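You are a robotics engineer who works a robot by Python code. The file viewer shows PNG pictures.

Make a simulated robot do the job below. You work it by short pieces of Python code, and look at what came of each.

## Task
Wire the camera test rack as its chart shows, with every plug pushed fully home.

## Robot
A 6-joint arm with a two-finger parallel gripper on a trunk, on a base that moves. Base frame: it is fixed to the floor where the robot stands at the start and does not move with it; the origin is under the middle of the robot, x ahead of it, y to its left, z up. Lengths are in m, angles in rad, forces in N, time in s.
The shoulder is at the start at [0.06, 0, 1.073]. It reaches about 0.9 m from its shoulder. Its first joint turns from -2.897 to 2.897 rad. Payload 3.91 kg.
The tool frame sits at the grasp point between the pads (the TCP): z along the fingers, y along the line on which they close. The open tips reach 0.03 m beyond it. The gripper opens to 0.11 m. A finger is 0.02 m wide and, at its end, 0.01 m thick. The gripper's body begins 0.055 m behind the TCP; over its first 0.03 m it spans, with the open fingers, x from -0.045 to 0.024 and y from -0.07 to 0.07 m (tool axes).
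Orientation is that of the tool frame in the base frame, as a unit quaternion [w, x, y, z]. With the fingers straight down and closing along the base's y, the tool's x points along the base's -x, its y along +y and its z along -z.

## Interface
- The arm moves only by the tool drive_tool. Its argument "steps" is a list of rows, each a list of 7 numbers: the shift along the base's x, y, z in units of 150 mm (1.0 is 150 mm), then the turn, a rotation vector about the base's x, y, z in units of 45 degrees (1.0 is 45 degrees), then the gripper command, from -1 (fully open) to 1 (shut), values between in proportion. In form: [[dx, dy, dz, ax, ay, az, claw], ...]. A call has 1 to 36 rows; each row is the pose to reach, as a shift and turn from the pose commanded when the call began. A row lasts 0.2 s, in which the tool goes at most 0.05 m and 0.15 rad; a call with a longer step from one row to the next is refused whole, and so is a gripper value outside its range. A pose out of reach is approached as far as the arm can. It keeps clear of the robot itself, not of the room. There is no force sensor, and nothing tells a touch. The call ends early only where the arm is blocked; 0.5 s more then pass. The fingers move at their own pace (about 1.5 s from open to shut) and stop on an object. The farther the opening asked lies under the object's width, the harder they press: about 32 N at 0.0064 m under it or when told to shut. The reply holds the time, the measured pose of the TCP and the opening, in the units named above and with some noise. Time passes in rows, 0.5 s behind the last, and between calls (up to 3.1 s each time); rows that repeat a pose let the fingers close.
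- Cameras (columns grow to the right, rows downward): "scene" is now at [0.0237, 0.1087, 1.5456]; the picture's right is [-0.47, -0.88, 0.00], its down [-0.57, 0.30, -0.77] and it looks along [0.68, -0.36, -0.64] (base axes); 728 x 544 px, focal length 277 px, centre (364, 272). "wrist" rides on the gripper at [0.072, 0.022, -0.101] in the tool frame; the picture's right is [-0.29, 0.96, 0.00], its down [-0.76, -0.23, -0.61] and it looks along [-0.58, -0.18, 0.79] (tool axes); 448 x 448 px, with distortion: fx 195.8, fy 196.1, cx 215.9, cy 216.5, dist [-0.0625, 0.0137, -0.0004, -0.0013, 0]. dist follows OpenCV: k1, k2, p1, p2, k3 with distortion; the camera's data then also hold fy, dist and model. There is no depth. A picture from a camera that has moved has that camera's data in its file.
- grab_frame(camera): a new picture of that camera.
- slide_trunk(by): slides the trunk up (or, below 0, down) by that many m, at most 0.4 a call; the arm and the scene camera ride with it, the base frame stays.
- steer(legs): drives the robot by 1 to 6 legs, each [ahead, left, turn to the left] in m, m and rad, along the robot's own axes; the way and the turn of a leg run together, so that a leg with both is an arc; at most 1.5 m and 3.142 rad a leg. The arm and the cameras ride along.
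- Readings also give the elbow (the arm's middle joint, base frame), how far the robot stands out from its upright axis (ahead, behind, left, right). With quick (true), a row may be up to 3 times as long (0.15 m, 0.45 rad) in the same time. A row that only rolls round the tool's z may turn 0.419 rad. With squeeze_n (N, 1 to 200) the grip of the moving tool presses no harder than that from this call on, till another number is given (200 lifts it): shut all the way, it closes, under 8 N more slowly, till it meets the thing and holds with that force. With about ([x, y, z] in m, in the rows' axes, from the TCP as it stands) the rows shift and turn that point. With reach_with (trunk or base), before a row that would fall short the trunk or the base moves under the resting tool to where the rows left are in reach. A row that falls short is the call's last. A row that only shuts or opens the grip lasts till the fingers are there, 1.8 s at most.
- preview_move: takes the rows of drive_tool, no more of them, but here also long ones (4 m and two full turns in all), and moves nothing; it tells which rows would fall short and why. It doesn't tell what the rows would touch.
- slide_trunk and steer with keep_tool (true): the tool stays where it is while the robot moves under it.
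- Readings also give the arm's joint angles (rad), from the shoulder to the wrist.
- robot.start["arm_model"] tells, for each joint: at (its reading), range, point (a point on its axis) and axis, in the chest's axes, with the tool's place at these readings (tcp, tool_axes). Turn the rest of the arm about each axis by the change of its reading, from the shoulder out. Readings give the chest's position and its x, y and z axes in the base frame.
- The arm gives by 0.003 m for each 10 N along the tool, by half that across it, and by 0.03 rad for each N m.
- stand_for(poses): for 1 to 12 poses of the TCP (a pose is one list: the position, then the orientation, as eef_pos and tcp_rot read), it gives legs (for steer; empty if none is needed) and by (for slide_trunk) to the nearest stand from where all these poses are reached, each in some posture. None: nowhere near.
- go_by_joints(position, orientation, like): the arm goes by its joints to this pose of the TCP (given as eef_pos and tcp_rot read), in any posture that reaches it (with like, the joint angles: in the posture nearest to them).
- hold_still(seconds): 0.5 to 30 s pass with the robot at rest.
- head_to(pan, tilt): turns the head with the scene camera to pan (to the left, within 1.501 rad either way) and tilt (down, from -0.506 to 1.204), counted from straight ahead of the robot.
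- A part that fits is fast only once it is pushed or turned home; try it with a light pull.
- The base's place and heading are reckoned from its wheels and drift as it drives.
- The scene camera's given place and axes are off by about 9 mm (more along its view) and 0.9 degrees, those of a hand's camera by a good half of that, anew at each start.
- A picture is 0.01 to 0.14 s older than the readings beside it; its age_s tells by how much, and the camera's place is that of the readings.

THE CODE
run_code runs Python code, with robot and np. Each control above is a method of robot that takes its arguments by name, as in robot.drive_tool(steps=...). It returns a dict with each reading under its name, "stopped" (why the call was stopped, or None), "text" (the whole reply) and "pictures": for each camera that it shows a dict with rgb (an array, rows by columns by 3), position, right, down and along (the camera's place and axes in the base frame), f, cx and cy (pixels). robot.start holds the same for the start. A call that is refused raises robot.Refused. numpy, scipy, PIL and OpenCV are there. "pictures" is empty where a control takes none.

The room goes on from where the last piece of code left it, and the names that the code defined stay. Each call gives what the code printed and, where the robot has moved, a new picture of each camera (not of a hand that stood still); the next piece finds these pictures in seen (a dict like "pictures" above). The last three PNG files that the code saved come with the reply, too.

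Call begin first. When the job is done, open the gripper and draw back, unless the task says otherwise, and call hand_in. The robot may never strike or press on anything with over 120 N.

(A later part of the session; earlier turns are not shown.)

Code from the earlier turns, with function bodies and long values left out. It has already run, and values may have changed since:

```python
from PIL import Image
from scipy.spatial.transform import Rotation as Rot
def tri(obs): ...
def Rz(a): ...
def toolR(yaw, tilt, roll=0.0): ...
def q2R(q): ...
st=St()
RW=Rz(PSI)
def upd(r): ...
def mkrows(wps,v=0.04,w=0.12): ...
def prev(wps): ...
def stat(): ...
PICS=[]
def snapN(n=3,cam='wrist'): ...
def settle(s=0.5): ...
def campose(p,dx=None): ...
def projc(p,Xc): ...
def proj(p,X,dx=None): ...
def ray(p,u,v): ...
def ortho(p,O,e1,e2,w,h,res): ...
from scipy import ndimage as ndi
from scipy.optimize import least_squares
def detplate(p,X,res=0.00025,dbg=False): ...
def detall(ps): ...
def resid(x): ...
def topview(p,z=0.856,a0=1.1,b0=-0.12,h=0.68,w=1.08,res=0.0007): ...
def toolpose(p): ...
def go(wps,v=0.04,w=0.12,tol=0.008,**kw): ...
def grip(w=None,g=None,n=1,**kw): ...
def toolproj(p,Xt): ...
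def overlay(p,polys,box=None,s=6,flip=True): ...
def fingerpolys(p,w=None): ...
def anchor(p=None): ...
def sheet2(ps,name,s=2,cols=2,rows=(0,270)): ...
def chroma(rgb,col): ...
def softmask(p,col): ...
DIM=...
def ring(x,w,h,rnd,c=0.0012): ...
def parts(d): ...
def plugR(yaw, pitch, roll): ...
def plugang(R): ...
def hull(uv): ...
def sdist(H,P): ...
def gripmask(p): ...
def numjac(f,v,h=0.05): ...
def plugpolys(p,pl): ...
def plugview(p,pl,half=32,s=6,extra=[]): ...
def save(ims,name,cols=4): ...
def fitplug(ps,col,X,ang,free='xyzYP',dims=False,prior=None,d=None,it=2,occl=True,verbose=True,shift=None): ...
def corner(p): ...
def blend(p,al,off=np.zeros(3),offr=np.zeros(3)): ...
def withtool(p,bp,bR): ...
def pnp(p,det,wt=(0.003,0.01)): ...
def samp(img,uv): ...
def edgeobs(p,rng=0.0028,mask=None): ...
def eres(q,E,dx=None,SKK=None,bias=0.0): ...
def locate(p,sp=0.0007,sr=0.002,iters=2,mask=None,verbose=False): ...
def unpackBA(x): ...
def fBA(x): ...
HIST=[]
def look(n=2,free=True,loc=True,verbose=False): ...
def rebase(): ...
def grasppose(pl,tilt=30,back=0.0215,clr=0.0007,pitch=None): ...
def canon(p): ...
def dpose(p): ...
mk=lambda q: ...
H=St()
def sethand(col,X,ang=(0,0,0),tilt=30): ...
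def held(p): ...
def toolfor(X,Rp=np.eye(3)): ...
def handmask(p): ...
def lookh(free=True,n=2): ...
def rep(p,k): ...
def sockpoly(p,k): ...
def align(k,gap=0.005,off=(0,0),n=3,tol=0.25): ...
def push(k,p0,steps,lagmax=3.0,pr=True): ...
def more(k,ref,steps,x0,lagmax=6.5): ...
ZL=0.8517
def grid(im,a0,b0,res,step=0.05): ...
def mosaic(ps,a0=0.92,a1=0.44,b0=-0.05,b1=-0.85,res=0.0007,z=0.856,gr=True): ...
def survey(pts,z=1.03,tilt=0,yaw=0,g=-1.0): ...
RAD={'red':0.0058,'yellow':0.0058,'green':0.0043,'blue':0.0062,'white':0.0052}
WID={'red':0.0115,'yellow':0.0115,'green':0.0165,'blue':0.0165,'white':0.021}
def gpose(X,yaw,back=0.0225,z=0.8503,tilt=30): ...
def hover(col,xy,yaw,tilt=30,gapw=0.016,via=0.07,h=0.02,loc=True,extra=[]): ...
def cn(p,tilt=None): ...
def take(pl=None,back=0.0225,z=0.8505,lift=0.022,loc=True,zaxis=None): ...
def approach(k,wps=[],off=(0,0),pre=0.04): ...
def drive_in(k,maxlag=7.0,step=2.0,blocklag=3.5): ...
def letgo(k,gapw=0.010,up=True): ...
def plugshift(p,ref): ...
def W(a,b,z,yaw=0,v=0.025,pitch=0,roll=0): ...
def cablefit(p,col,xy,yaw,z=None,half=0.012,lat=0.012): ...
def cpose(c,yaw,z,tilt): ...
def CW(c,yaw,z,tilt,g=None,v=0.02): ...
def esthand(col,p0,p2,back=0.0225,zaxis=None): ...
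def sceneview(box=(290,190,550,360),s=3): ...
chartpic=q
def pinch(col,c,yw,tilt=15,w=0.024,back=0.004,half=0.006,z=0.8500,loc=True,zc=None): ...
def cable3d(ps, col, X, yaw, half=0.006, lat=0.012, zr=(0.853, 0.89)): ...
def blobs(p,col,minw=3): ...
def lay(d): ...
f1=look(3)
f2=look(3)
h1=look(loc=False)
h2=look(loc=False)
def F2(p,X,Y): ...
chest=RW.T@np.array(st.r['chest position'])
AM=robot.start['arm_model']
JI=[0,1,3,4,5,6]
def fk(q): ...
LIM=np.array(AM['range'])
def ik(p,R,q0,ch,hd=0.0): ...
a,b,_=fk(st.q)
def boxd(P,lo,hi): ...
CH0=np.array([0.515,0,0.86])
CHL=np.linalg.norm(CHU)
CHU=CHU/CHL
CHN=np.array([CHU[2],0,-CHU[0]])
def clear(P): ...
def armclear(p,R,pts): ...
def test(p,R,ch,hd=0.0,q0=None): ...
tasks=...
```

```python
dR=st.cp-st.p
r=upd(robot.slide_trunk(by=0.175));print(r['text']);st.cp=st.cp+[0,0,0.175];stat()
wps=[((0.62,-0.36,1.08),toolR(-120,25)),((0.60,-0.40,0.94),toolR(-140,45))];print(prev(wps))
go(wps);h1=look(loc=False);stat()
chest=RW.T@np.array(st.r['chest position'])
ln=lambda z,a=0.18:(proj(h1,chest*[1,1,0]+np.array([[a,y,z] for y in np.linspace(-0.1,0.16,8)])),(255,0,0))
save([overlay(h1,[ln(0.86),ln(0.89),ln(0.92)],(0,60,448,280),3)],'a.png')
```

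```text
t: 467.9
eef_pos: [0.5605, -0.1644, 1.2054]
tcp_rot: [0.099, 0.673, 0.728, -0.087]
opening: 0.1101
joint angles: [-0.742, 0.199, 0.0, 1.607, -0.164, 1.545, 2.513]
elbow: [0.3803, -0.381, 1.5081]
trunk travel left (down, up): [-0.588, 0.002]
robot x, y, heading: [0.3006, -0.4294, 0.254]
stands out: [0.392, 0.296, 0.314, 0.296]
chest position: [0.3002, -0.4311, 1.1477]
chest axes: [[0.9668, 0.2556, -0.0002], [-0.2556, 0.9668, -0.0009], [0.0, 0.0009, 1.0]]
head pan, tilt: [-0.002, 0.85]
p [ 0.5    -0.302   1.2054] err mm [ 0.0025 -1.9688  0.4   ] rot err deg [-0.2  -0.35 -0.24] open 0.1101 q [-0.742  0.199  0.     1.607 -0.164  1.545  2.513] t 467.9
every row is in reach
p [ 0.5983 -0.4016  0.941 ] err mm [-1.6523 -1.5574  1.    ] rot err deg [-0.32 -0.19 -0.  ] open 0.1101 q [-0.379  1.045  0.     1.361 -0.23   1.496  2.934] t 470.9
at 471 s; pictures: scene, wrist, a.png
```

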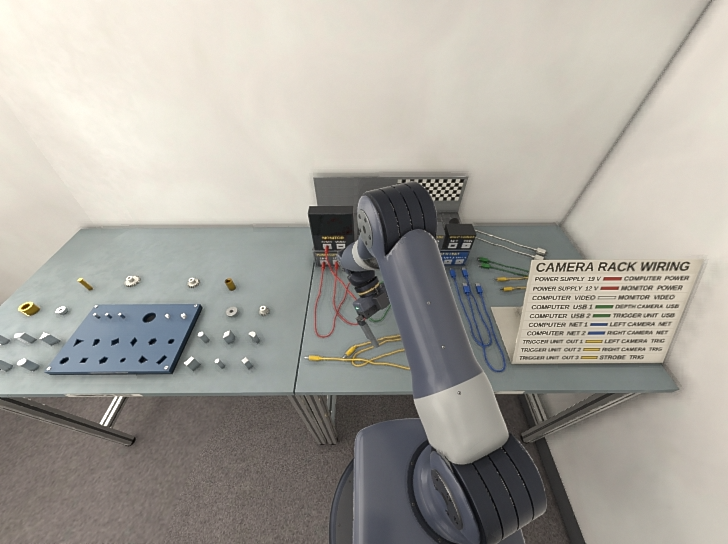

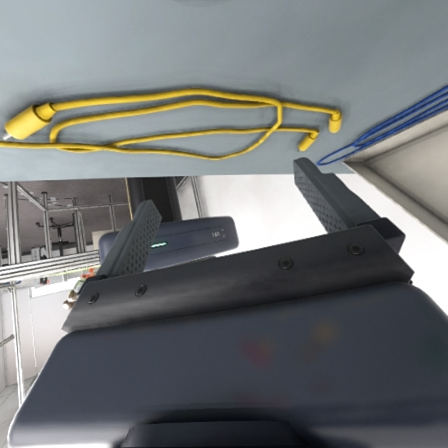

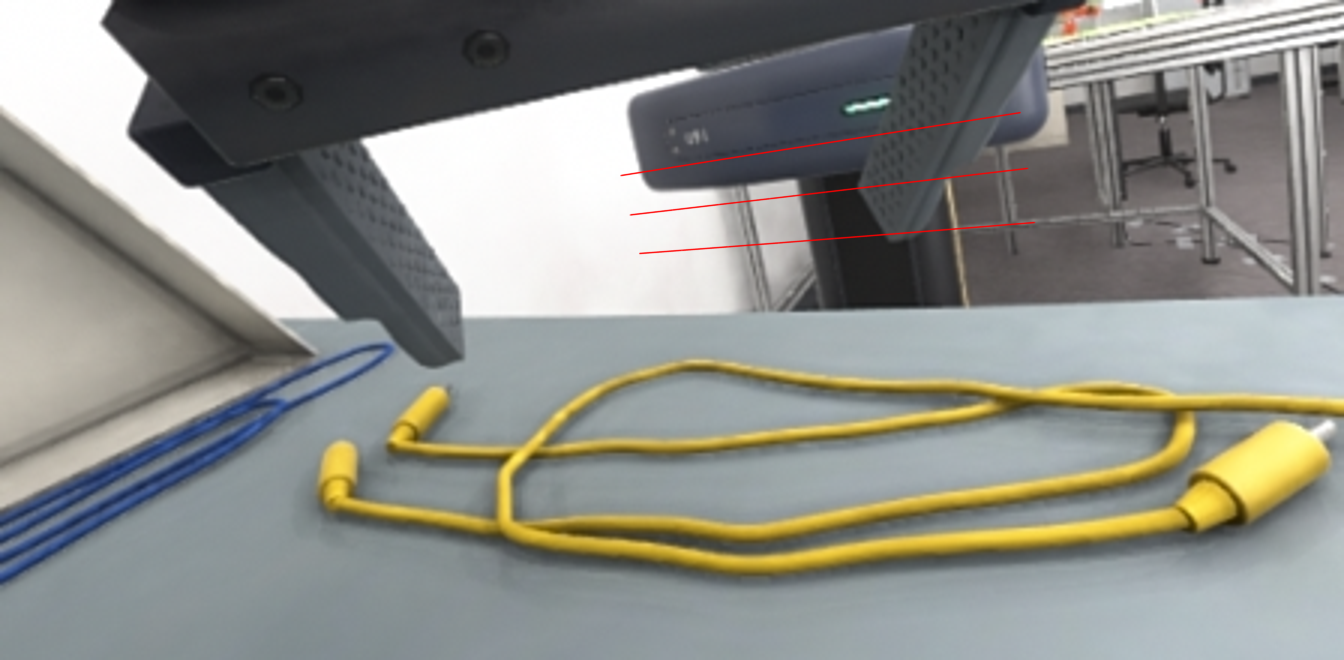

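```python
im=ortho(chartpic,CH0+CHU*0.315+[0,-0.73,0],(0,-1,0),-CHU,0.46,0.32,0.0005);Image.fromarray(im).save('a.png')
TW=np.zeros(3)
def upd(r):
    st.r=r; st.p=RW.T@(np.array(r['eef_pos'])-TW); st.R=RW.T@q2R(r['tcp_rot']); st.open=r['opening']; st.q=np.array(r['joint angles'])
    st.chest=RW.T@(np.array(r['chest position'])-TW);ax=RW.T@np.array(r['chest axes'][0]);st.hd=np.arctan2(ax[1],ax[0])
    return r
def snap(cam='wrist'):
    r=robot.grab_frame(camera=cam); p=dict(r['pictures'][cam])
    p['tp']=st.p.copy();p['tR']=st.R.copy();p['open']=st.open;p['q']=st.q.copy();p['cp']=st.cp.copy();p['cR']=st.cR.copy()
    p['position']=RW.T@(np.array(p['position'])-TW)
    for k in ('right','down','along'): p[k]=RW.T@np.array(p[k])
    p['cam']=cam;p['id']=len(PICS);PICS.append(p);return p
def resync():
    HIST.clear();anchor()
def drive_to(a,b,keep=False,order='ba'):
    legs=[];d=Rz(st.hd).T@(np.array([a,b,0])-st.chest*[1,1,0])
    for o in order:
        if o=='a' and abs(d[0])>0.004: legs.append([float(d[0]),0,0])
        if o=='b' and abs(d[1])>0.004: legs.append([0,float(d[1]),0])
    r=upd(robot.steer(legs=legs,keep_tool=keep) if keep else robot.steer(legs=legs))
    print('stopped',r['stopped'],'chest',st.chest,'hd',round(st.hd,4));settle();resync()
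def register(ps):
    """shift the work frame so that the rack is at SK again"""
    global RW,TW
    outs=[]
    for p in ps:
        tp,tR=toolpose(p);best=(-1,None);mk=p.get('hm')
        for da in(0,-0.008,0.008):
            for db in np.arange(-0.015,0.0151,0.003):
                q=withtool(p,tp+[da,db,0],tR);E=edgeobs(q,mask=mk)
                if E is None: continue
                sc=(np.abs(eres(q,E))<1.0).sum()
                if sc>best[0]: best=(sc,q)
        q=locate(best[1],sp=0.008,sr=0.012,iters=4,mask=mk,verbose=True);t2,R2=toolpose(q)
        rv=Rot.from_matrix(R2@tR.T).as_rotvec();outs.append((tp,t2,rv[2]));print('  d',((t2-tp)*1e3).round(1),np.degrees(rv).round(2))
    yaw=np.mean([o[2] for o in outs]);Ry=Rz(yaw);t=np.mean([o[1]-Ry@o[0] for o in outs],0);t[2]=0
    # new work = Ry@old + t
    RW_new=RW@Ry.T;TW=TW-RW_new@t;RW=RW_new
    st.cp=Ry@st.cp+t;st.cR=Ry@st.cR;upd(st.r);print('chest',st.chest,'hd',round(st.hd,4))
go([((0.60,-0.40,1.05),toolR(-120,25)),((0.62,-0.45,1.22),toolR(-30,20)),((0.62,-0.44,1.25),toolR(0,20))]);stat()
drive_to(0.30,-0.785)
```

```text
p [ 0.6191 -0.4402  1.2484] err mm [-0.9321 -0.2239 -1.6   ] rot err deg [ 0.18 -0.35 -0.15] open 0.1101 q [-0.166  0.033  0.     1.66  -0.061  1.1    0.188] t 476.8
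stopped None chest [ 0.297  -0.7798  1.1475] hd 0.0023
at 480 s; pictures: scene, wrist, a.png
```

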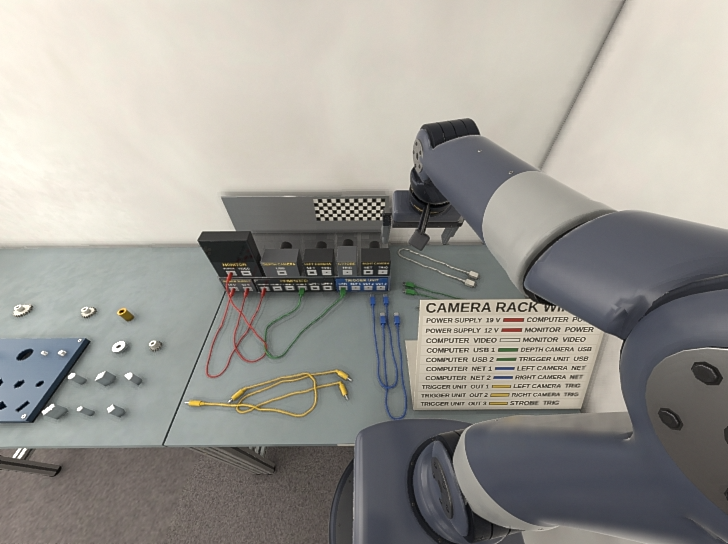

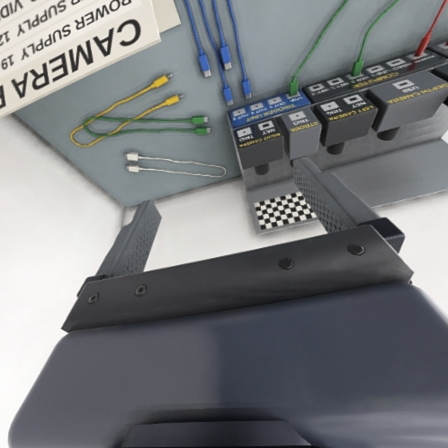

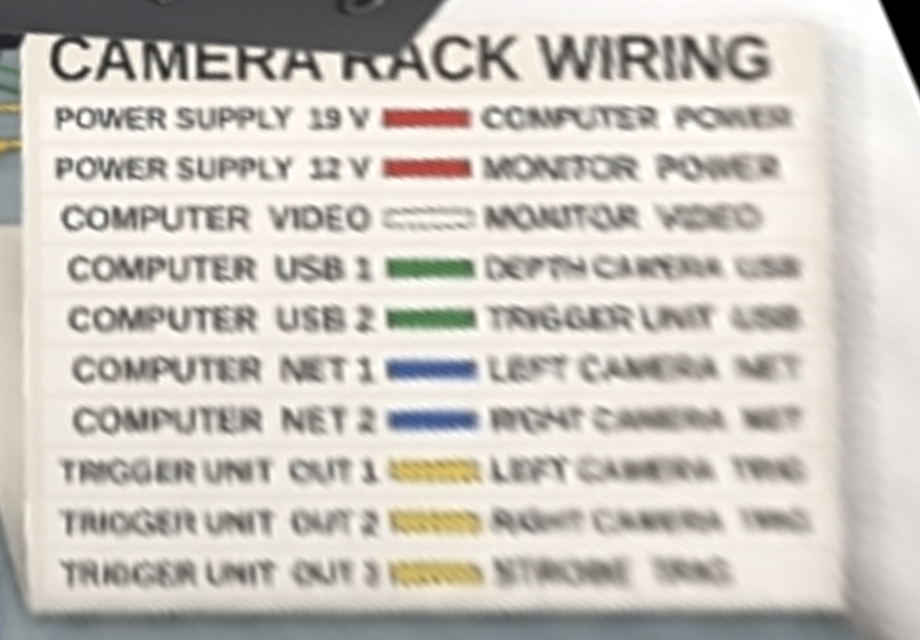

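```python
def check(wps,pr=True):
    rows=mkrows(wps,0.03,0.15);q=st.q.copy();mn={};emax=0;qs=[]
    for p,R,g in rows:
        q,e,pts=ik(p,R,q,st.chest,st.hd);emax=max(emax,e);qs.append(q)
        for k_,v in armclear(p,R,pts).items(): mn[k_]=min(mn.get(k_,9),v)
    qs=np.array(qs)
    if pr: print('check',mn,'ik',round(emax,3),'q end',q.round(2),'q6 min',qs[:,5].min().round(2))
    return mn,emax
def gos(wps,minc=0.015,minr=-0.001,**kw):
    mn,e=check(wps)
    if mn['chart']<minc or mn['wall']<0.02 or mn['rack']<minr or e>0.01: raise RuntimeError('not clear')
    return go(wps,**kw)
gos([((0.78,-0.62,1.22),toolR(10,25)),((0.79,-0.58,1.06),toolR(10,30))]);g1=look(loc=False)
gos([((0.80,-0.56,1.02),toolR(-10,30))]);g2=look(loc=False)
register([g1,g2]);rebase()
gos([((0.80,-0.60,1.20),toolR(-20,25)),((0.88,-0.88,1.20),toolR(-70,20)),((0.92,-0.96,1.02),toolR(-100,20))]);w1=look(3,loc=False)
gos([((0.93,-0.98,0.94),toolR(-85,10))]);w2=look(3,loc=False)
sheet2([w1,w2],'a.png')
```

```text
check {'chart': 0.095, 'rack': 0.144, 'wall': 0.309} ik 0.0 q end [-0.5   0.49  0.    1.8  -0.45  0.38  0.7 ] q6 min 0.38
check {'chart': 0.102, 'rack': 0.106, 'wall': 0.303} ik 0.0 q end [-0.6   0.65  0.    1.7  -0.76  0.53  1.4 ] q6 min 0.42
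loc n 292 med 0.06 d [ 2.02  1.9  -0.14] [-0.07  0.13 -0.28] bias 0.12
  d [ 2.  -4.1 -0.1] [-0.07  0.13 -0.28]
loc n 329 med 0.06 d [ 2.01 -0.13 -0.09] [-0.1   0.12 -0.21] bias 0.14
  d [ 2.  -3.1 -0.1] [-0.1   0.12 -0.21]
chest [ 0.3007 -0.7807  1.1484] hd -0.0019
check {'chart': 0.119, 'rack': 0.124, 'wall': 0.123} ik 0.0 q end [ 0.19  0.98  0.    1.   -0.38  1.18  1.71] q6 min 0.6
check {'chart': 0.096, 'rack': 0.133, 'wall': 0.12} ik 0.0 q end [ 0.28  1.11  0.    0.98 -0.19  0.99  1.31] q6 min 0.99
at 490 s; pictures: scene, wrist, a.png
```

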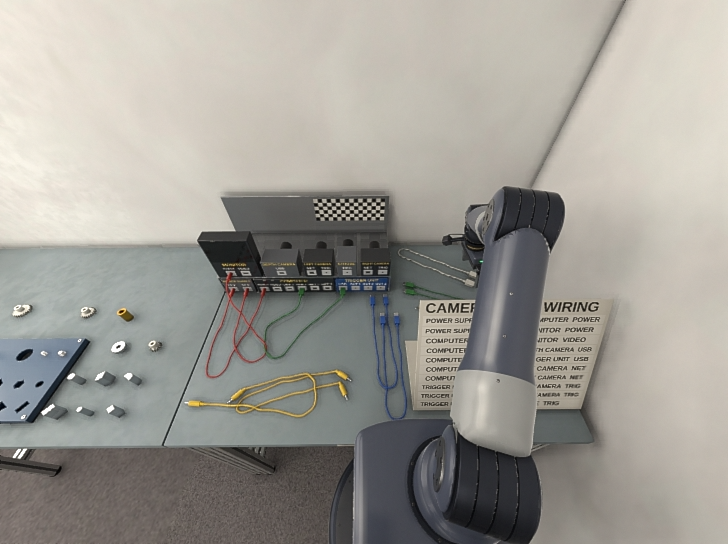

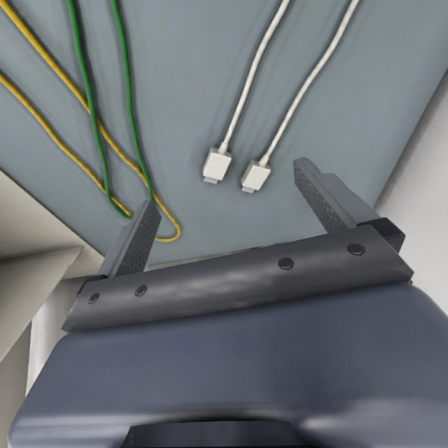

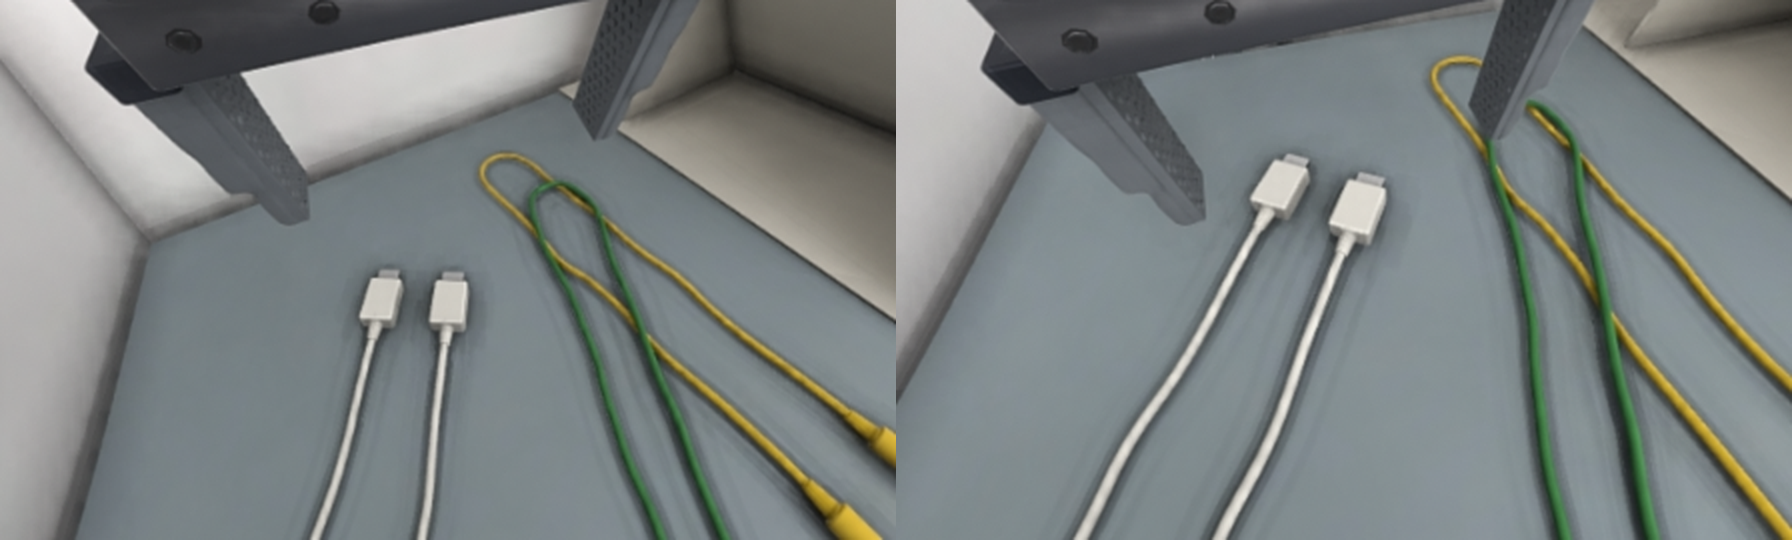

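```python
_chroma0=chroma
def chroma(rgb,col):
    if col!='white': return _chroma0(rgb,col)
    a=rgb.astype(np.float32);R,G,B=a[...,0],a[...,1],a[...,2];GB=(G+B)/2
    k=np.median((R/(GB+1))[:150]);return 3.5*(R-k*GB)
DIM['white'].update(L=0.026,w=0.020,h=0.011)
Wa=fitplug([w1,w2],'white',(0.925,-1.005,0.857),(-115,0,0),free='xyzYP',dims=True)
Wb=fitplug([w1,w2],'white',(0.958,-1.03,0.857),(-117,0,0),free='xyzYP',dims=True)
q=dict(w2);q['rgb']=np.repeat((softmask(w2,'white')*255).astype(np.uint8)[...,None],3,2)
save([plugview(w1,Wa,28,7),plugview(w2,Wa,28,7),plugview(q,Wa,28,7),plugview(w2,Wb,28,7)],'a.png')
```

```text
white X [ 924.01 -990.44  884.9 ] ang [-121.3   -0.3    0. ] {'L': 24.55, 'w': 16.72, 'h': 14.64} rms 0.128 views 2 sh [ 0.5  0.8 -0.3 -0.2]
white X [  956.61 -1021.29   871.83] ang [-120.1   -2.3    0. ] {'L': 28.08, 'w': 17.49, 'h': 14.39} rms 0.132 views 2 sh [ 0.6  0.6 -0.4 -0.3]
at 490 s; pictures: a.png
```

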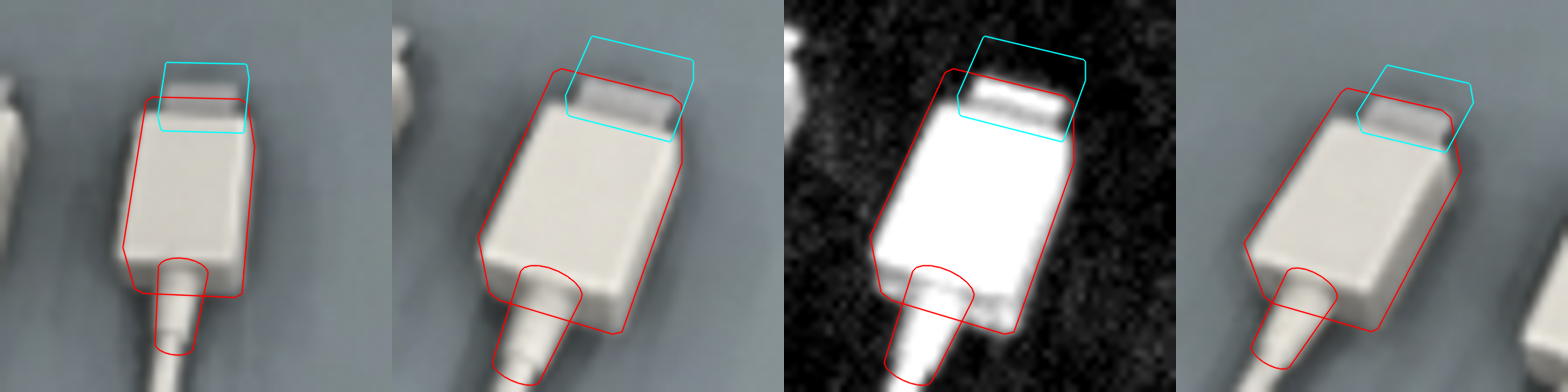

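```python
def parts(d):
    body=np.vstack([ring(0,d['w'],d['h'],d['round']),ring(-d['L'],d['w'],d['h'],d['round'])])
    r0=d.get('r0',.0076);r1=d.get('r1',.0056);rc=d.get('rc',.0045)
    rel=np.vstack([ring(-d['L'],r0,r0,True),ring(-d['L']-.011,r1,r1,True)])
    cab=np.vstack([ring(-d['L']-.011,rc,rc,True),ring(-d['L']-.018,rc,rc,True)])
    tip=np.vstack([ring(0,d['tw'],d['th'],d['round'],.0003),ring(d['tl'],d['tw'],d['th'],d['round'],.0003)])
    return body,rel,cab,tip
def fitplug(ps,col,X,ang,free='xyzYP',dims=False,prior=None,d=None,it=2,occl=True,verbose=True,shift=None):
    d=dict(d or DIM[col]); X=np.array(X,float);ang=np.array(ang,float)
    keys='xyzYPR'; idx=[keys.index(c) for c in free]
    if shift is None: shift=len(ps)>1
    use=(0,1,2,3) if col=='white' else (0,1,2)
    base=np.concatenate([X*1e3,ang]); dk=dims if isinstance(dims,list) else ((['L','w'] if d['round'] else ['L','w','h']) if dims else [])
    n0=len(idx)+len(dk)
    v=np.concatenate([base[idx],[d[k]*1e3 for k in dk],np.zeros(2*len(ps) if shift else 0)])
    def unpack(v):
        b=base.copy();b[idx]=v[:len(idx)];dd=dict(d)
        for k,x in zip(dk,v[len(idx):]): dd[k]=x/1e3
        if dd['round']: dd['h']=dd['w']
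        return b,dd
    for itn in range(it+1):
        marg,sig=((12,2.0),(6,0.8),(4,0.6))[max(min(itn+2-it,2),0)]
        b,dd=unpack(v);R=plugR(*b[3:]);pt=parts(dd);data=[]
        for ip,p in enumerate(ps):
            o,Rc=campose(p)
            if (b[:3]/1e3-o)@Rc[:,2]<0.03: continue
            uv=proj(p,np.vstack([pt[i] for i in use if i!=2])@R.T+b[:3]/1e3)+(v[n0+2*ip:n0+2*ip+2] if shift else 0);H_=hull(uv);Hh,Ww=p['rgb'].shape[:2]
            x0,y0=np.maximum(np.floor(uv.min(0))-marg,0).astype(int);x1,y1=np.minimum(np.ceil(uv.max(0))+marg,[Ww-1,Hh-1]).astype(int)
            if x1<=x0 or y1<=y0: continue
            P=np.stack(np.meshgrid(np.arange(x0,x1+1),np.arange(y0,y1+1)),-1).reshape(-1,2)
            k=sdist(H_,P)<marg
            if occl: k&=~ndi.binary_dilation(gripmask(p),iterations=1)[P[:,1],P[:,0]]
            P=P[k]
            if len(P)<30: continue
            m=softmask(p,col)
            if sig>1: m=ndi.gaussian_filter(m,sig)
            data.append((p,P.astype(float),m[P[:,1],P[:,0]],ip,o,Rc))
        def res(v):
            b,dd=unpack(v);R=plugR(*b[3:]);pt=parts(dd);out=[]
            for p,P,m,ip,o,Rc in data:
                Q=P-v[n0+2*ip:n0+2*ip+2] if shift else P
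                sd=np.min([sdist(hull(projc(p,(pt[i]@R.T+b[:3]/1e3-o)@Rc)),Q) for i in use],axis=0)
                e=1/(1+np.exp(np.clip(sd/(sig*0.6),-30,30)))-m
                out.append(e/(1+(e/0.35)**2)**0.25)
            if shift: out.append(v[n0:]*1.0)
            if prior is not None: out.append(np.atleast_1d(prior(b)))
            return np.concatenate(out)
        s=least_squares(res,v,x_scale=1.0,max_nfev=15,ftol=1e-4,xtol=1e-6,jac=lambda v:numjac(res,v))
        v=s.x
    b,dd=unpack(v)
    if verbose: print(col,'X',b[:3].round(2),'ang',b[3:].round(1),{k:float(round(dd[k]*1e3,2)) for k in dk},'rms',round(float(np.sqrt((s.fun**2).mean())),3),'views',len(data),'sh',v[n0:].round(1))
    return dict(col=col,X=b[:3]/1e3,R=plugR(*b[3:]),ang=b[3:],d=dd)
DIM['white'].update(L=0.027,w=0.021,h=0.011,tl=0.009,r0=.0085,r1=.0065,rc=.0055)
dk=['L','w','h','tl','tw','r0','r1']
Wa=fitplug([w1,w2],'white',(0.92,-1.005,0.8572),(-120,0,0),free='xyY',dims=dk)
Wb=fitplug([w1,w2],'white',(0.955,-1.03,0.8572),(-120,0,0),free='xyY',dims=dk)
save([plugview(w1,Wa,28,7),plugview(w2,Wa,28,7),plugview(w1,Wb,28,7),plugview(w2,Wb,28,7)],'a.png')
```

```text
white X [  921.94 -1006.32   857.2 ] ang [-121.4    0.     0. ] {'L': 25.87, 'w': 20.63, 'h': 13.1, 'tl': 9.14, 'tw': 13.75, 'r0': 8.76, 'r1': 5.76} rms 0.092 views 2 sh [-0.5  0.4  0.5  0.1]
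white X [  959.25 -1029.71   857.2 ] ang [-121.2    0.     0. ] {'L': 26.35, 'w': 20.7, 'h': 12.46, 'tl': 8.88, 'tw': 12.83, 'r0': 9.12, 'r1': 5.62} rms 0.107 views 2 sh [-0.3  0.5  0.5  0.1]
at 490 s; pictures: a.png
```

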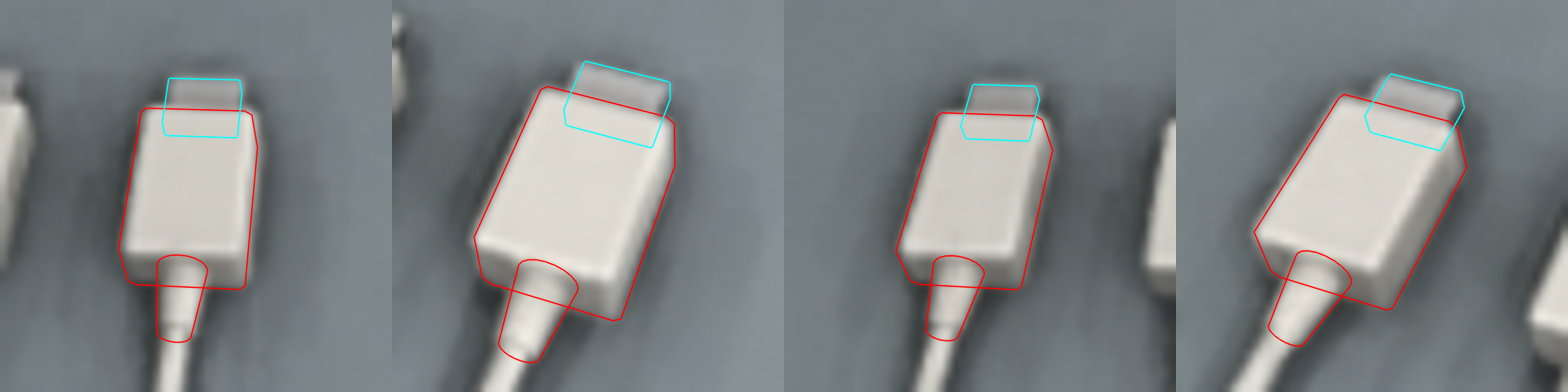

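```python
DIM['white'].update(L=0.0262,w=0.0207,h=0.0124,tl=0.009,tw=0.0135,r0=.0089,r1=.0057);RAD['white']=0.0058;WID['white']=0.020
print(np.array(HIST)[:,:3]*1e3);rebase()
gp,gR=gpose(Wa['X'],Wa['ang'][0]);wps=[(gp+[0,0,0.05],gR),(gp,gR)];print(check(wps),prev(wps))
```

```text
[[-0.3811  0.6508  0.0137]
 [ 0.3811 -0.6508 -0.0137]
 [ 0.5    -1.594  -1.3546]
 [ 1.0543 -0.9431 -2.5907]]
check {'chart': 0.035, 'rack': 0.131, 'wall': 0.075} ik 0.0 q end [ 0.17  1.4   0.    0.64 -0.5   1.34  2.12] q6 min 1.04
({'chart': 0.035, 'rack': 0.131, 'wall': 0.075}, np.float64(5.387932301096937e-12)) every row is in reach
at 490 s; pictures: scene, wrist
```

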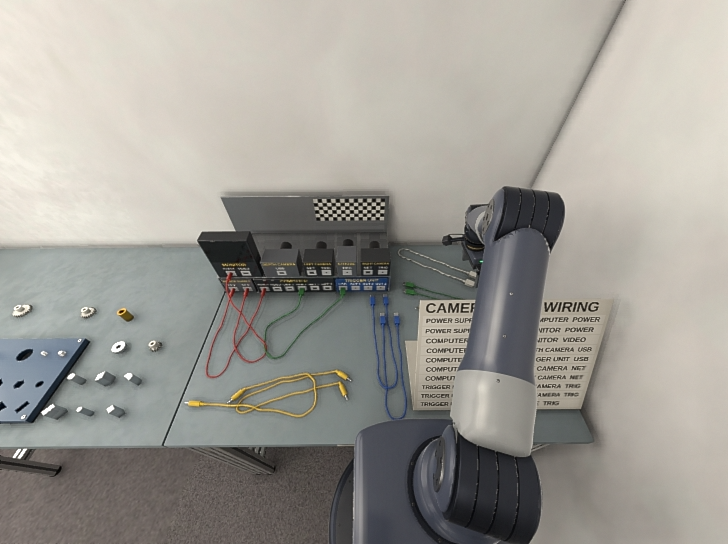

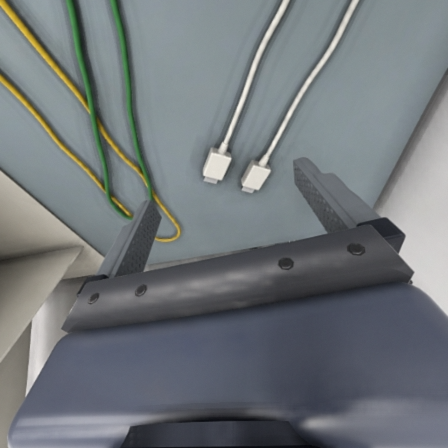

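```python
p1,pl=hover('white',Wa['X'],Wa['ang'][0],gapw=0.014,via=0.05,loc=False,extra=[w2])
for h in (0.016,0.012):
    gp,gR=gpose(pl['X'],pl['ang'][0]);go([(gp+[0,0,h],gR)]);H.hp=look(loc=False)
print(np.array(HIST)[:,:3]*1e3,st.chest,st.r['elbow'])
H.pl=pl=fitplug([H.hp],'white',pl['X'],pl['ang'],free='xyY')
save([plugview(H.hp,pl,28,7)],'a.png')
```

```text
white X [  921.84 -1006.69   857.5 ] ang [-121.4    0.     0. ] {} rms 0.117 views 1 sh []
white X [  922.18 -1006.42   857.26] ang [-121.3   -2.2    0.2] {} rms 0.1 views 2 sh [-0.   0.1  0.1  0.1]
[[-0.7697  1.285   1.0001]
 [-0.0075 -0.0165  0.9726]
 [ 0.1115 -0.9598 -0.3683]
 [ 0.6657 -0.3088 -1.6044]
 [ 0.1413 -0.4429  0.9979]
 [ 1.0725 -0.1803 -0.7609]
 [-0.5184  0.1689  1.4163]] [ 0.3001 -0.7827  1.1475] [0.8976, -0.6297, 1.2452]
white X [  921.68 -1006.83   857.5 ] ang [-121.5    0.     0. ] {} rms 0.119 views 1 sh []
at 493 s; pictures: scene, wrist, a.png
```

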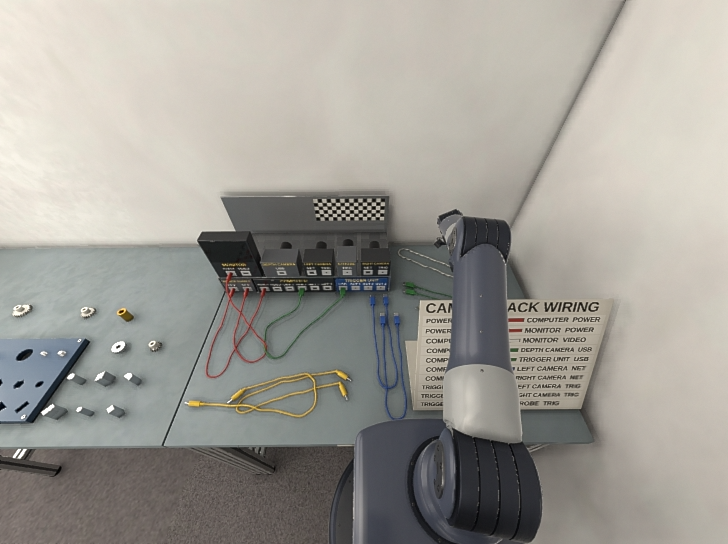

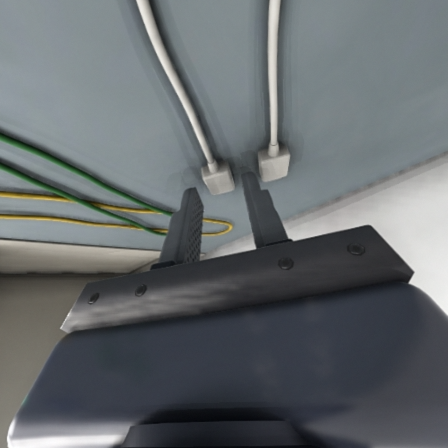

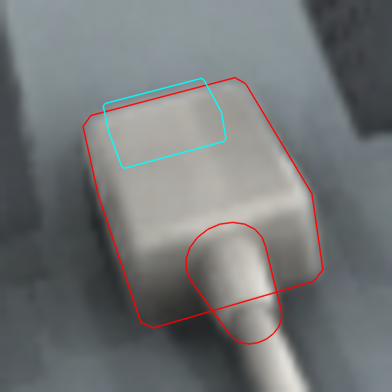

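```python
ims=take(z=0.8498,back=0.0215,loc=False)
gos([W(0.93,-0.99,0.96,-110,0.012),W(0.95,-0.95,1.10,-75,0.015),W(0.97,-0.92,1.28,-35,0.015,10)],w=0.08);s1=sceneview((340,170,560,340))
gos([W(0.98,-0.91,1.40,-15,0.01,20),W(0.98,-0.90,1.47,-10,0.008,20)]);settle(2.0);s2=sceneview((340,170,560,340))
print(st.open,plugshift(look(loc=False),H.ref))
save(ims+[s1,s2],'a.png')
```

```text
white X [21.14 -0.75  6.51] ang [-0.3  0.   0. ] {} rms 0.131 views 1 sh []
corner z 0.8506 shift [-0.5   1.32] in hand x,z 21.1 6.1 open 0.0198
check {'chart': 0.055, 'rack': 0.11, 'wall': 0.078} ik 0.0 q end [ 0.09  0.48  0.    1.08 -0.39  0.99  0.64] q6 min 0.99
check {'chart': 0.212, 'rack': 0.28, 'wall': 0.144} ik 0.0 q end [ 0.19  0.44  0.    0.66  0.02  1.17 -0.02] q6 min 0.93
0.0197 [ 0.6863 -0.8273]
at 510 s; pictures: scene, wrist
```

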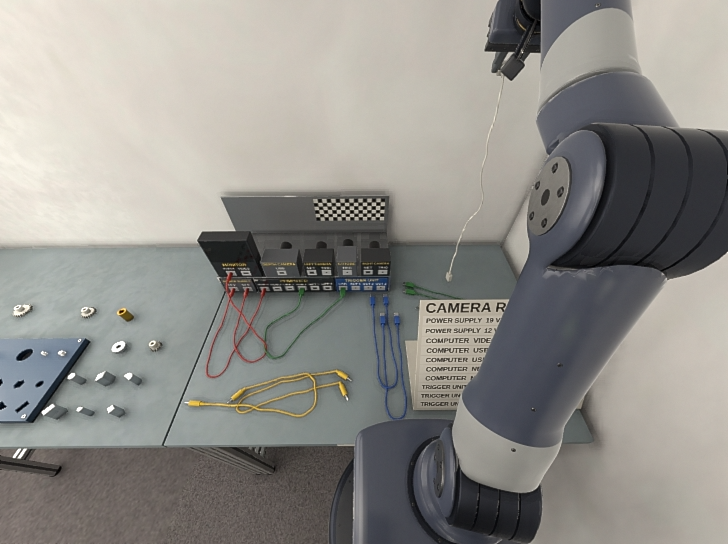

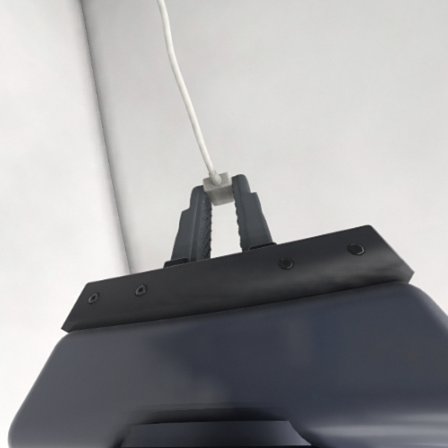

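```python
s_=snapN(2,'scene');o,r_=ray(s_,449,276);print([o+r_*(a-o[0])/r_[0] for a in(0.90,0.93)])
gos([W(0.84,-0.85,1.49,0,0.008,20),W(0.84,-0.57,1.49,0,0.01,20)]);settle(2.0);s_=snapN(2,'scene');stat()
print(test(st.cp,st.cR,(0.18,-0.50,1.148),q0=st.q))
```

```text
[array([ 0.9   , -0.9024,  0.9333]), array([ 0.93  , -0.9167,  0.8981])]
check {'chart': 0.213, 'rack': 0.441, 'wall': 0.188} ik 0.0 q end [-0.64  0.21  0.    0.89 -0.49  1.31  0.58] q6 min 1.14
p [ 0.8059 -0.5694  1.5045] err mm [0.2198 0.9233 0.5304] rot err deg [0.17 0.1  0.14] open 0.0197 q [-0.634  0.209  0.     0.888 -0.487  1.311  0.576] t 527.0
(np.float64(0.0), array([ 0.17,  0.38,  0.  ,  0.68,  0.14,  1.22, -0.16]), {'chart': 0.386, 'rack': 0.489, 'wall': 0.333})
at 527 s; pictures: scene, wrist
```

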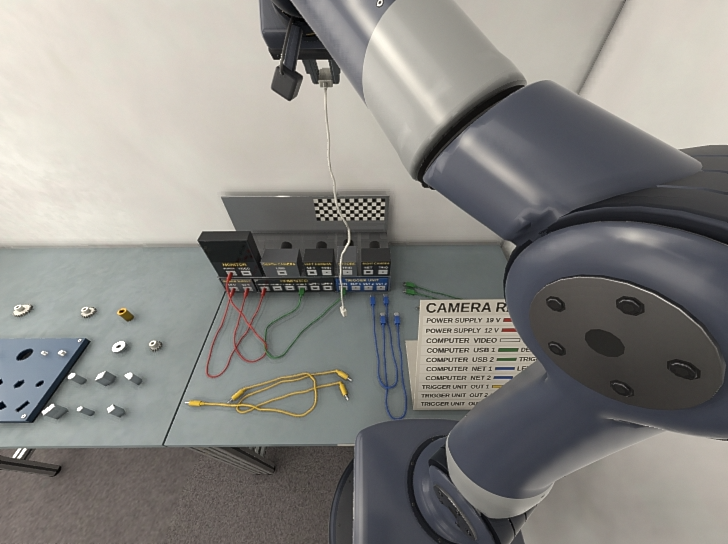

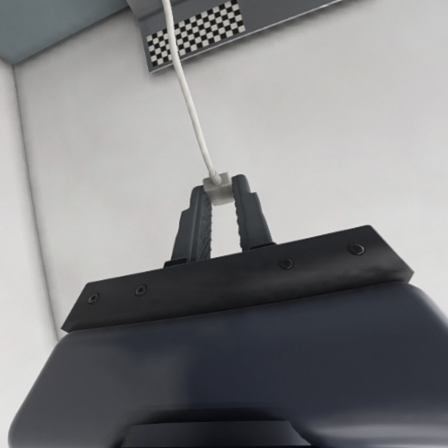

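```python
sA=s_
drive_to(0.18,-0.49,keep=True,order='ab');settle(2.0);sB=snapN(2,'scene');stat()
save([overlay(sA,[],(310,260,380,330),6),overlay(sB,[],(390,240,460,310),6)],'b.png')
```

```text
stopped None chest [ 0.179  -0.4913  1.1476] hd 0.0058
p [ 0.8062 -0.567   1.5035] err mm [-0.9942  0.1322 -0.2394] rot err deg [ 0.09 -0.1  -0.01] open 0.0197 q [ 0.194  0.391  0.     0.66   0.159  1.232 -0.178] t 540.5
at 541 s; pictures: scene, wrist, b.png
```

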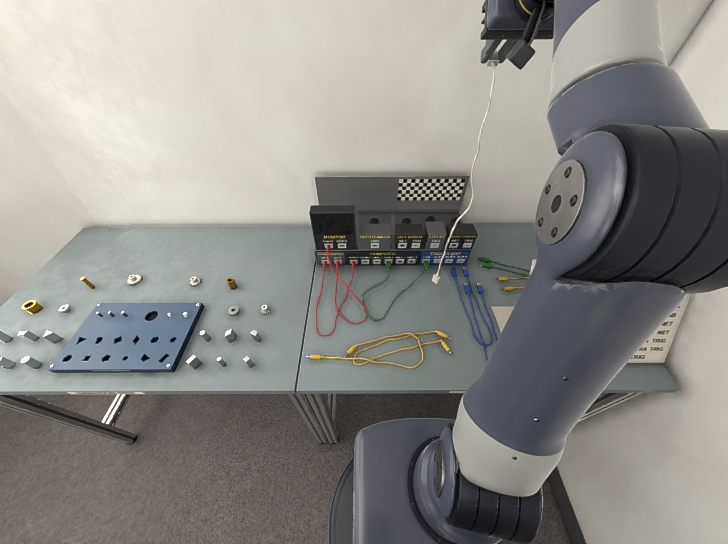

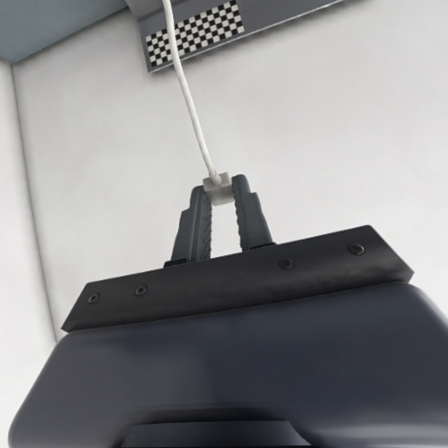

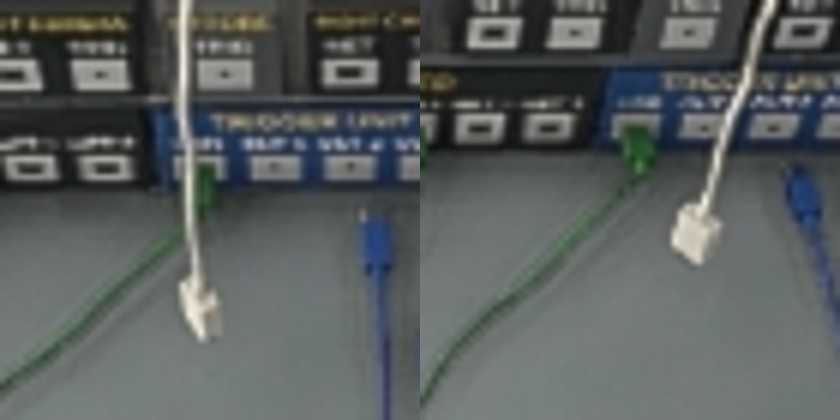

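```python
XT,e=tri([(sA,343.3,311.5),(sB,435.7,278.7)]);hp=held(snap())['X'];print(XT,e,hp,XT-hp)
def laypath(tipxy,d0,path,zend=0.96,lead=0.07,pitch0=20,v=0.012):
    """d0: hanging tail's body centre minus held plug's shoulder; path: ground track after the tip"""
    z0=ZL-d0[2]+0.022   # held plug's height at which the tail's tip touches
    P=np.array([tipxy]+list(path),float);L=np.concatenate([[0],np.cumsum(np.linalg.norm(np.diff(P,axis=0),axis=1))])
    at=lambda s:np.array([np.interp(s,L,P[:,0]),np.interp(s,L,P[:,1])])-d0[:2]
    pre=[W(*at(0),z0+0.025,0,0.01,pitch0)]
    wps=[W(*at(0.01),z0-0.004,0,0.006,pitch0),W(*at(lead),z0-0.015,0,0.008,pitch0)]
    for f in np.linspace(0,1,9)[1:]: wps.append(W(*at(lead+(L[-1]-lead)*f),z0-0.015+(zend-z0+0.015)*f,0,v,pitch0*max(0,1-f*1.5)))
    return pre,wps
pre,wps=laypath((0.74,-0.61),XT-hp,[(0.66,-0.45),(0.64,-0.36),(0.68,-0.30),(0.72,-0.31)],zend=1.02)
check(pre+wps);print([np.round(w[0],3) for w in pre+wps])
```

```text
[ 0.7791 -0.5685  0.9178] [np.float64(0.0020947102338480807), np.float64(0.002094710233847884)] [ 0.8415 -0.5665  1.4898] [-0.0624 -0.002  -0.5719]
check {'chart': 0.298, 'rack': 0.127, 'wall': 0.337} ik 0.0 q end [-0.41  0.67  0.    1.55 -0.46  0.47  0.78] q6 min 0.47
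[array([ 0.768, -0.608,  1.485]), array([ 0.764, -0.599,  1.456]), array([ 0.737, -0.546,  1.445]), array([ 0.72 , -0.511,  1.395]), array([ 0.704, -0.475,  1.346]), array([ 0.69 , -0.44 ,  1.297]), array([ 0.682, -0.401,  1.248]), array([ 0.675, -0.363,  1.198]), array([ 0.694, -0.329,  1.148]), array([ 0.717, -0.299,  1.096]), array([ 0.755, -0.308,  1.045])]
at 541 s; pictures: none, as the robot has not moved
```

```python
go(pre);settle(2.0);go(wps)
def trunk(by):
    c=(st.cp.copy(),st.cR.copy());upd(robot.slide_trunk(by=by,keep_tool=True));settle();print('trunk',st.chest,st.r['stopped']);resync()
trunk(-0.175)
def reg_held(pts):
    ps=[]
    for w in pts:
        go([w]);p=look(loc=False);p['hm']=handmask(p);ps.append(p)
    register(ps);rebase()
reg_held([W(0.80,-0.335,0.97),W(0.82,-0.345,0.94)])
p=look();save([plugview(p,held(p),28,7),sceneview((290,200,550,370))],'a.png')
```

```text
trunk [ 0.1782 -0.4921  0.9727] None
loc n 288 med 0.06 d [ 0.88 -0.16 -0.24] [ 0.01  0.05 -0.17] bias 0.13
  d [ 0.9 -0.2 -0.2] [ 0.01  0.05 -0.17]
loc n 313 med 0.06 d [ 0.83 -0.99  0.03] [-0.04 -0.04 -0.18] bias 0.13
  d [ 0.8 -1.   0. ] [-0.04 -0.04 -0.18]
chest [ 0.1787 -0.4909  0.9727] hd 0.0028
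at 565 s; pictures: scene, wrist, a.png
```

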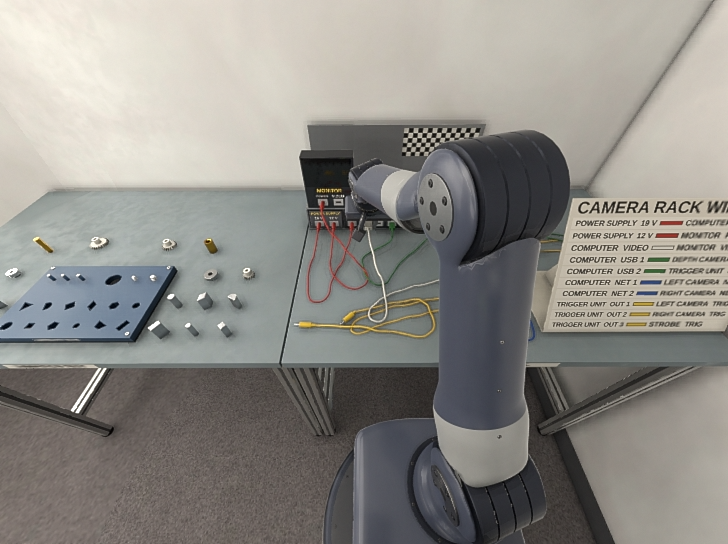

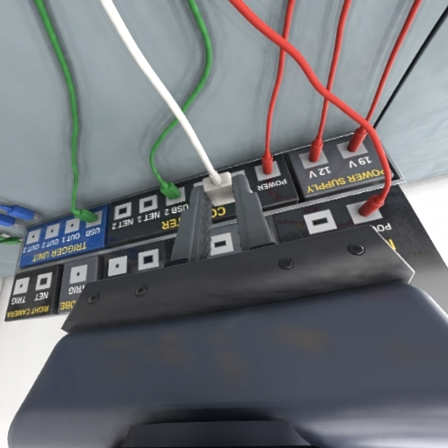

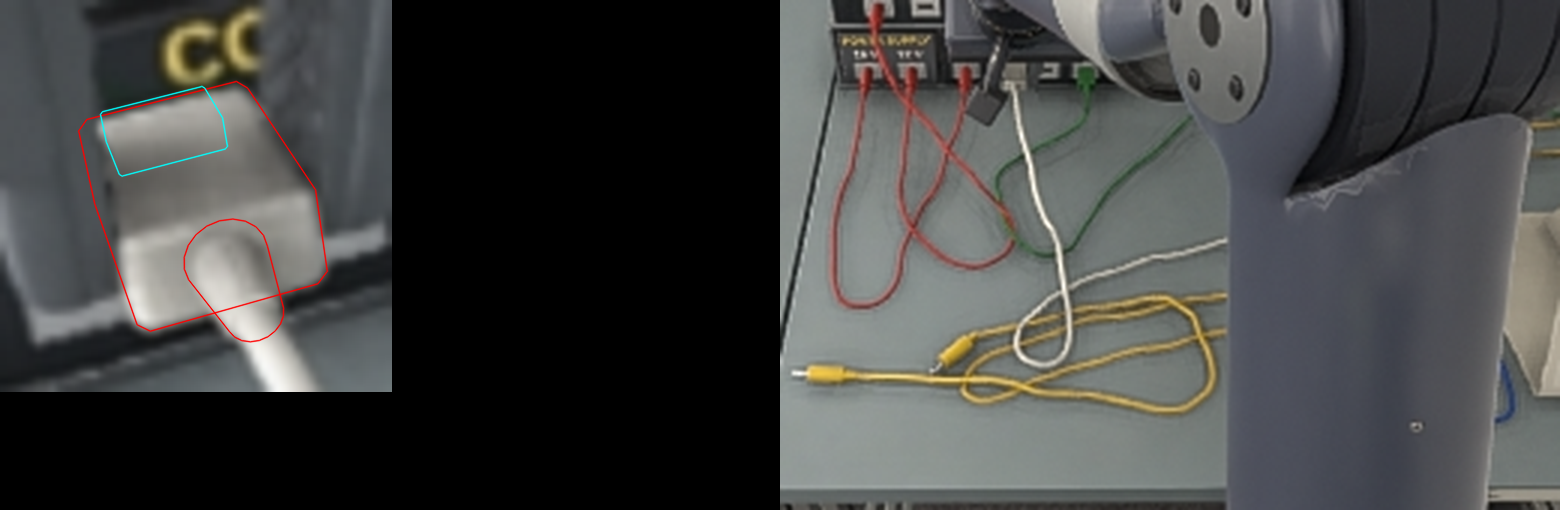

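```python
k='CVID';p=approach(k,[W(0.845,-0.3365,0.905)])
ims=[plugview(p,held(p),28,7,sockpoly(p,k))]
res=drive_in(k)
if res=='stop': ims+=letgo(k)
else: ims.append(plugview(H.pl_,held(H.pl_),28,7,sockpoly(H.pl_,k)))
save(ims,'a.png',5)
```

```text
align [-15.4    0.03   0.58] [-0.01 -0.09  0.02] n 247
align [-14.37   0.45  -0.49] [ 0.02 -0.09  0.01] n 246
align [-14.39   0.11  -0.55] [ 0.01 -0.1   0.01] n 246
shift since pick [ 0.72 -0.4 ]
stop -10.5>(-10.0 -1.7 -1.0|0.0 -0.0) -8.5>(-8.4 -0.9 0.1|0.0 -0.1) -6.5>(-7.5 -0.5 0.1|0.0 -0.1) -4.5>(-6.7 -0.3 0.1|0.0 -0.0) -2.5>(-5.5 -0.2 0.1|0.0 -0.1) -0.5>(-4.5 -0.2 0.1|0.1 -0.0) 0.7>(-2.8 -0.2 0.1|0.0 -0.1) 2.7>(-0.3 -0.2 0.1|0.0 -0.1) 4.7>(-0.2 -0.2 0.1|0.0 -0.0) 5.9>(-0.2 -0.2 0.1|0.1 -0.0)
eased [-0.23 -0.16  0.14] light pull [-0.23 -0.15  0.15]
shoulder gap from above -0.44
at 576 s; pictures: scene, wrist, a.png
```

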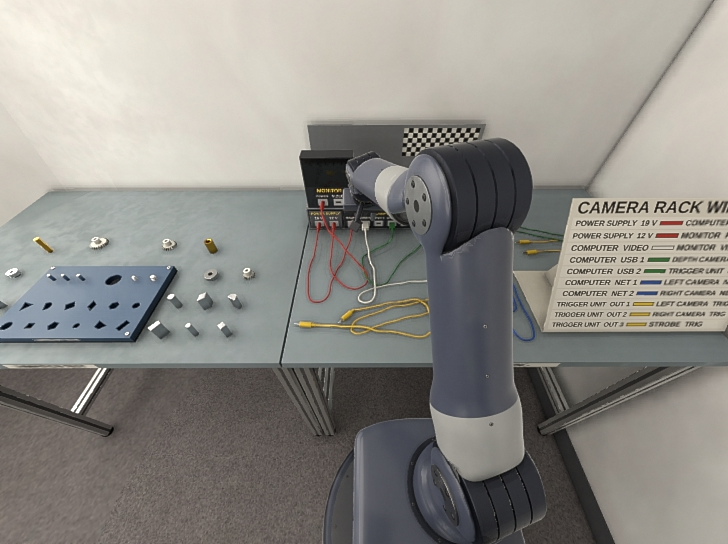

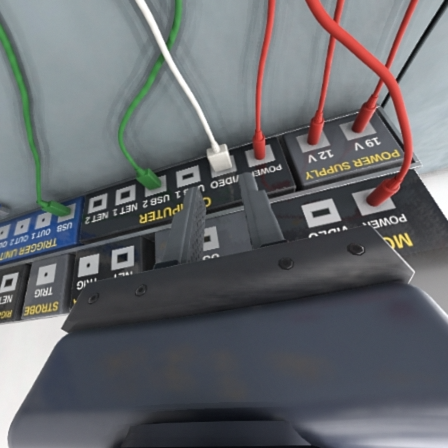

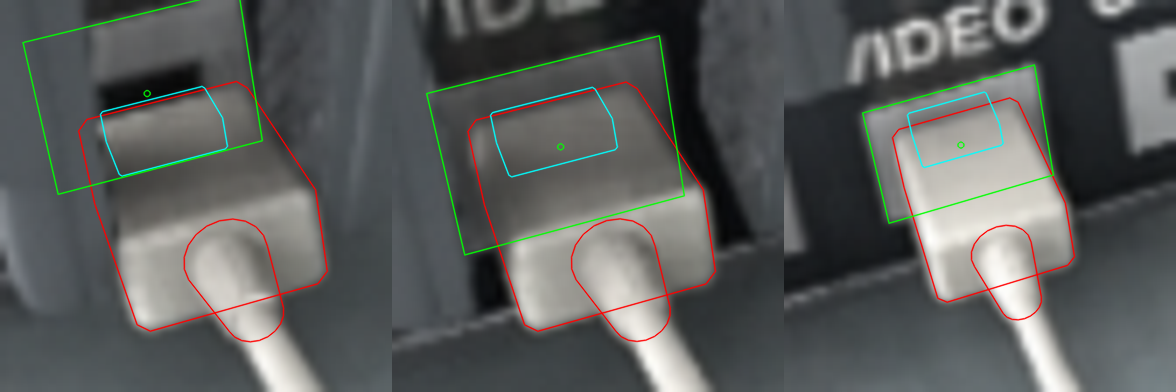

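```python
go([(st.cp+[-0.05,0,0.05],None)])
sv=survey([(0.74,-0.36),(0.74,-0.56)],z=1.02)
Image.fromarray(mosaic(sv,b0=-0.15,b1=-0.75,a0=0.9,a1=0.54,res=0.0006)).save('a.png')
```

```text
at 581 s; pictures: scene, wrist, a.png
```

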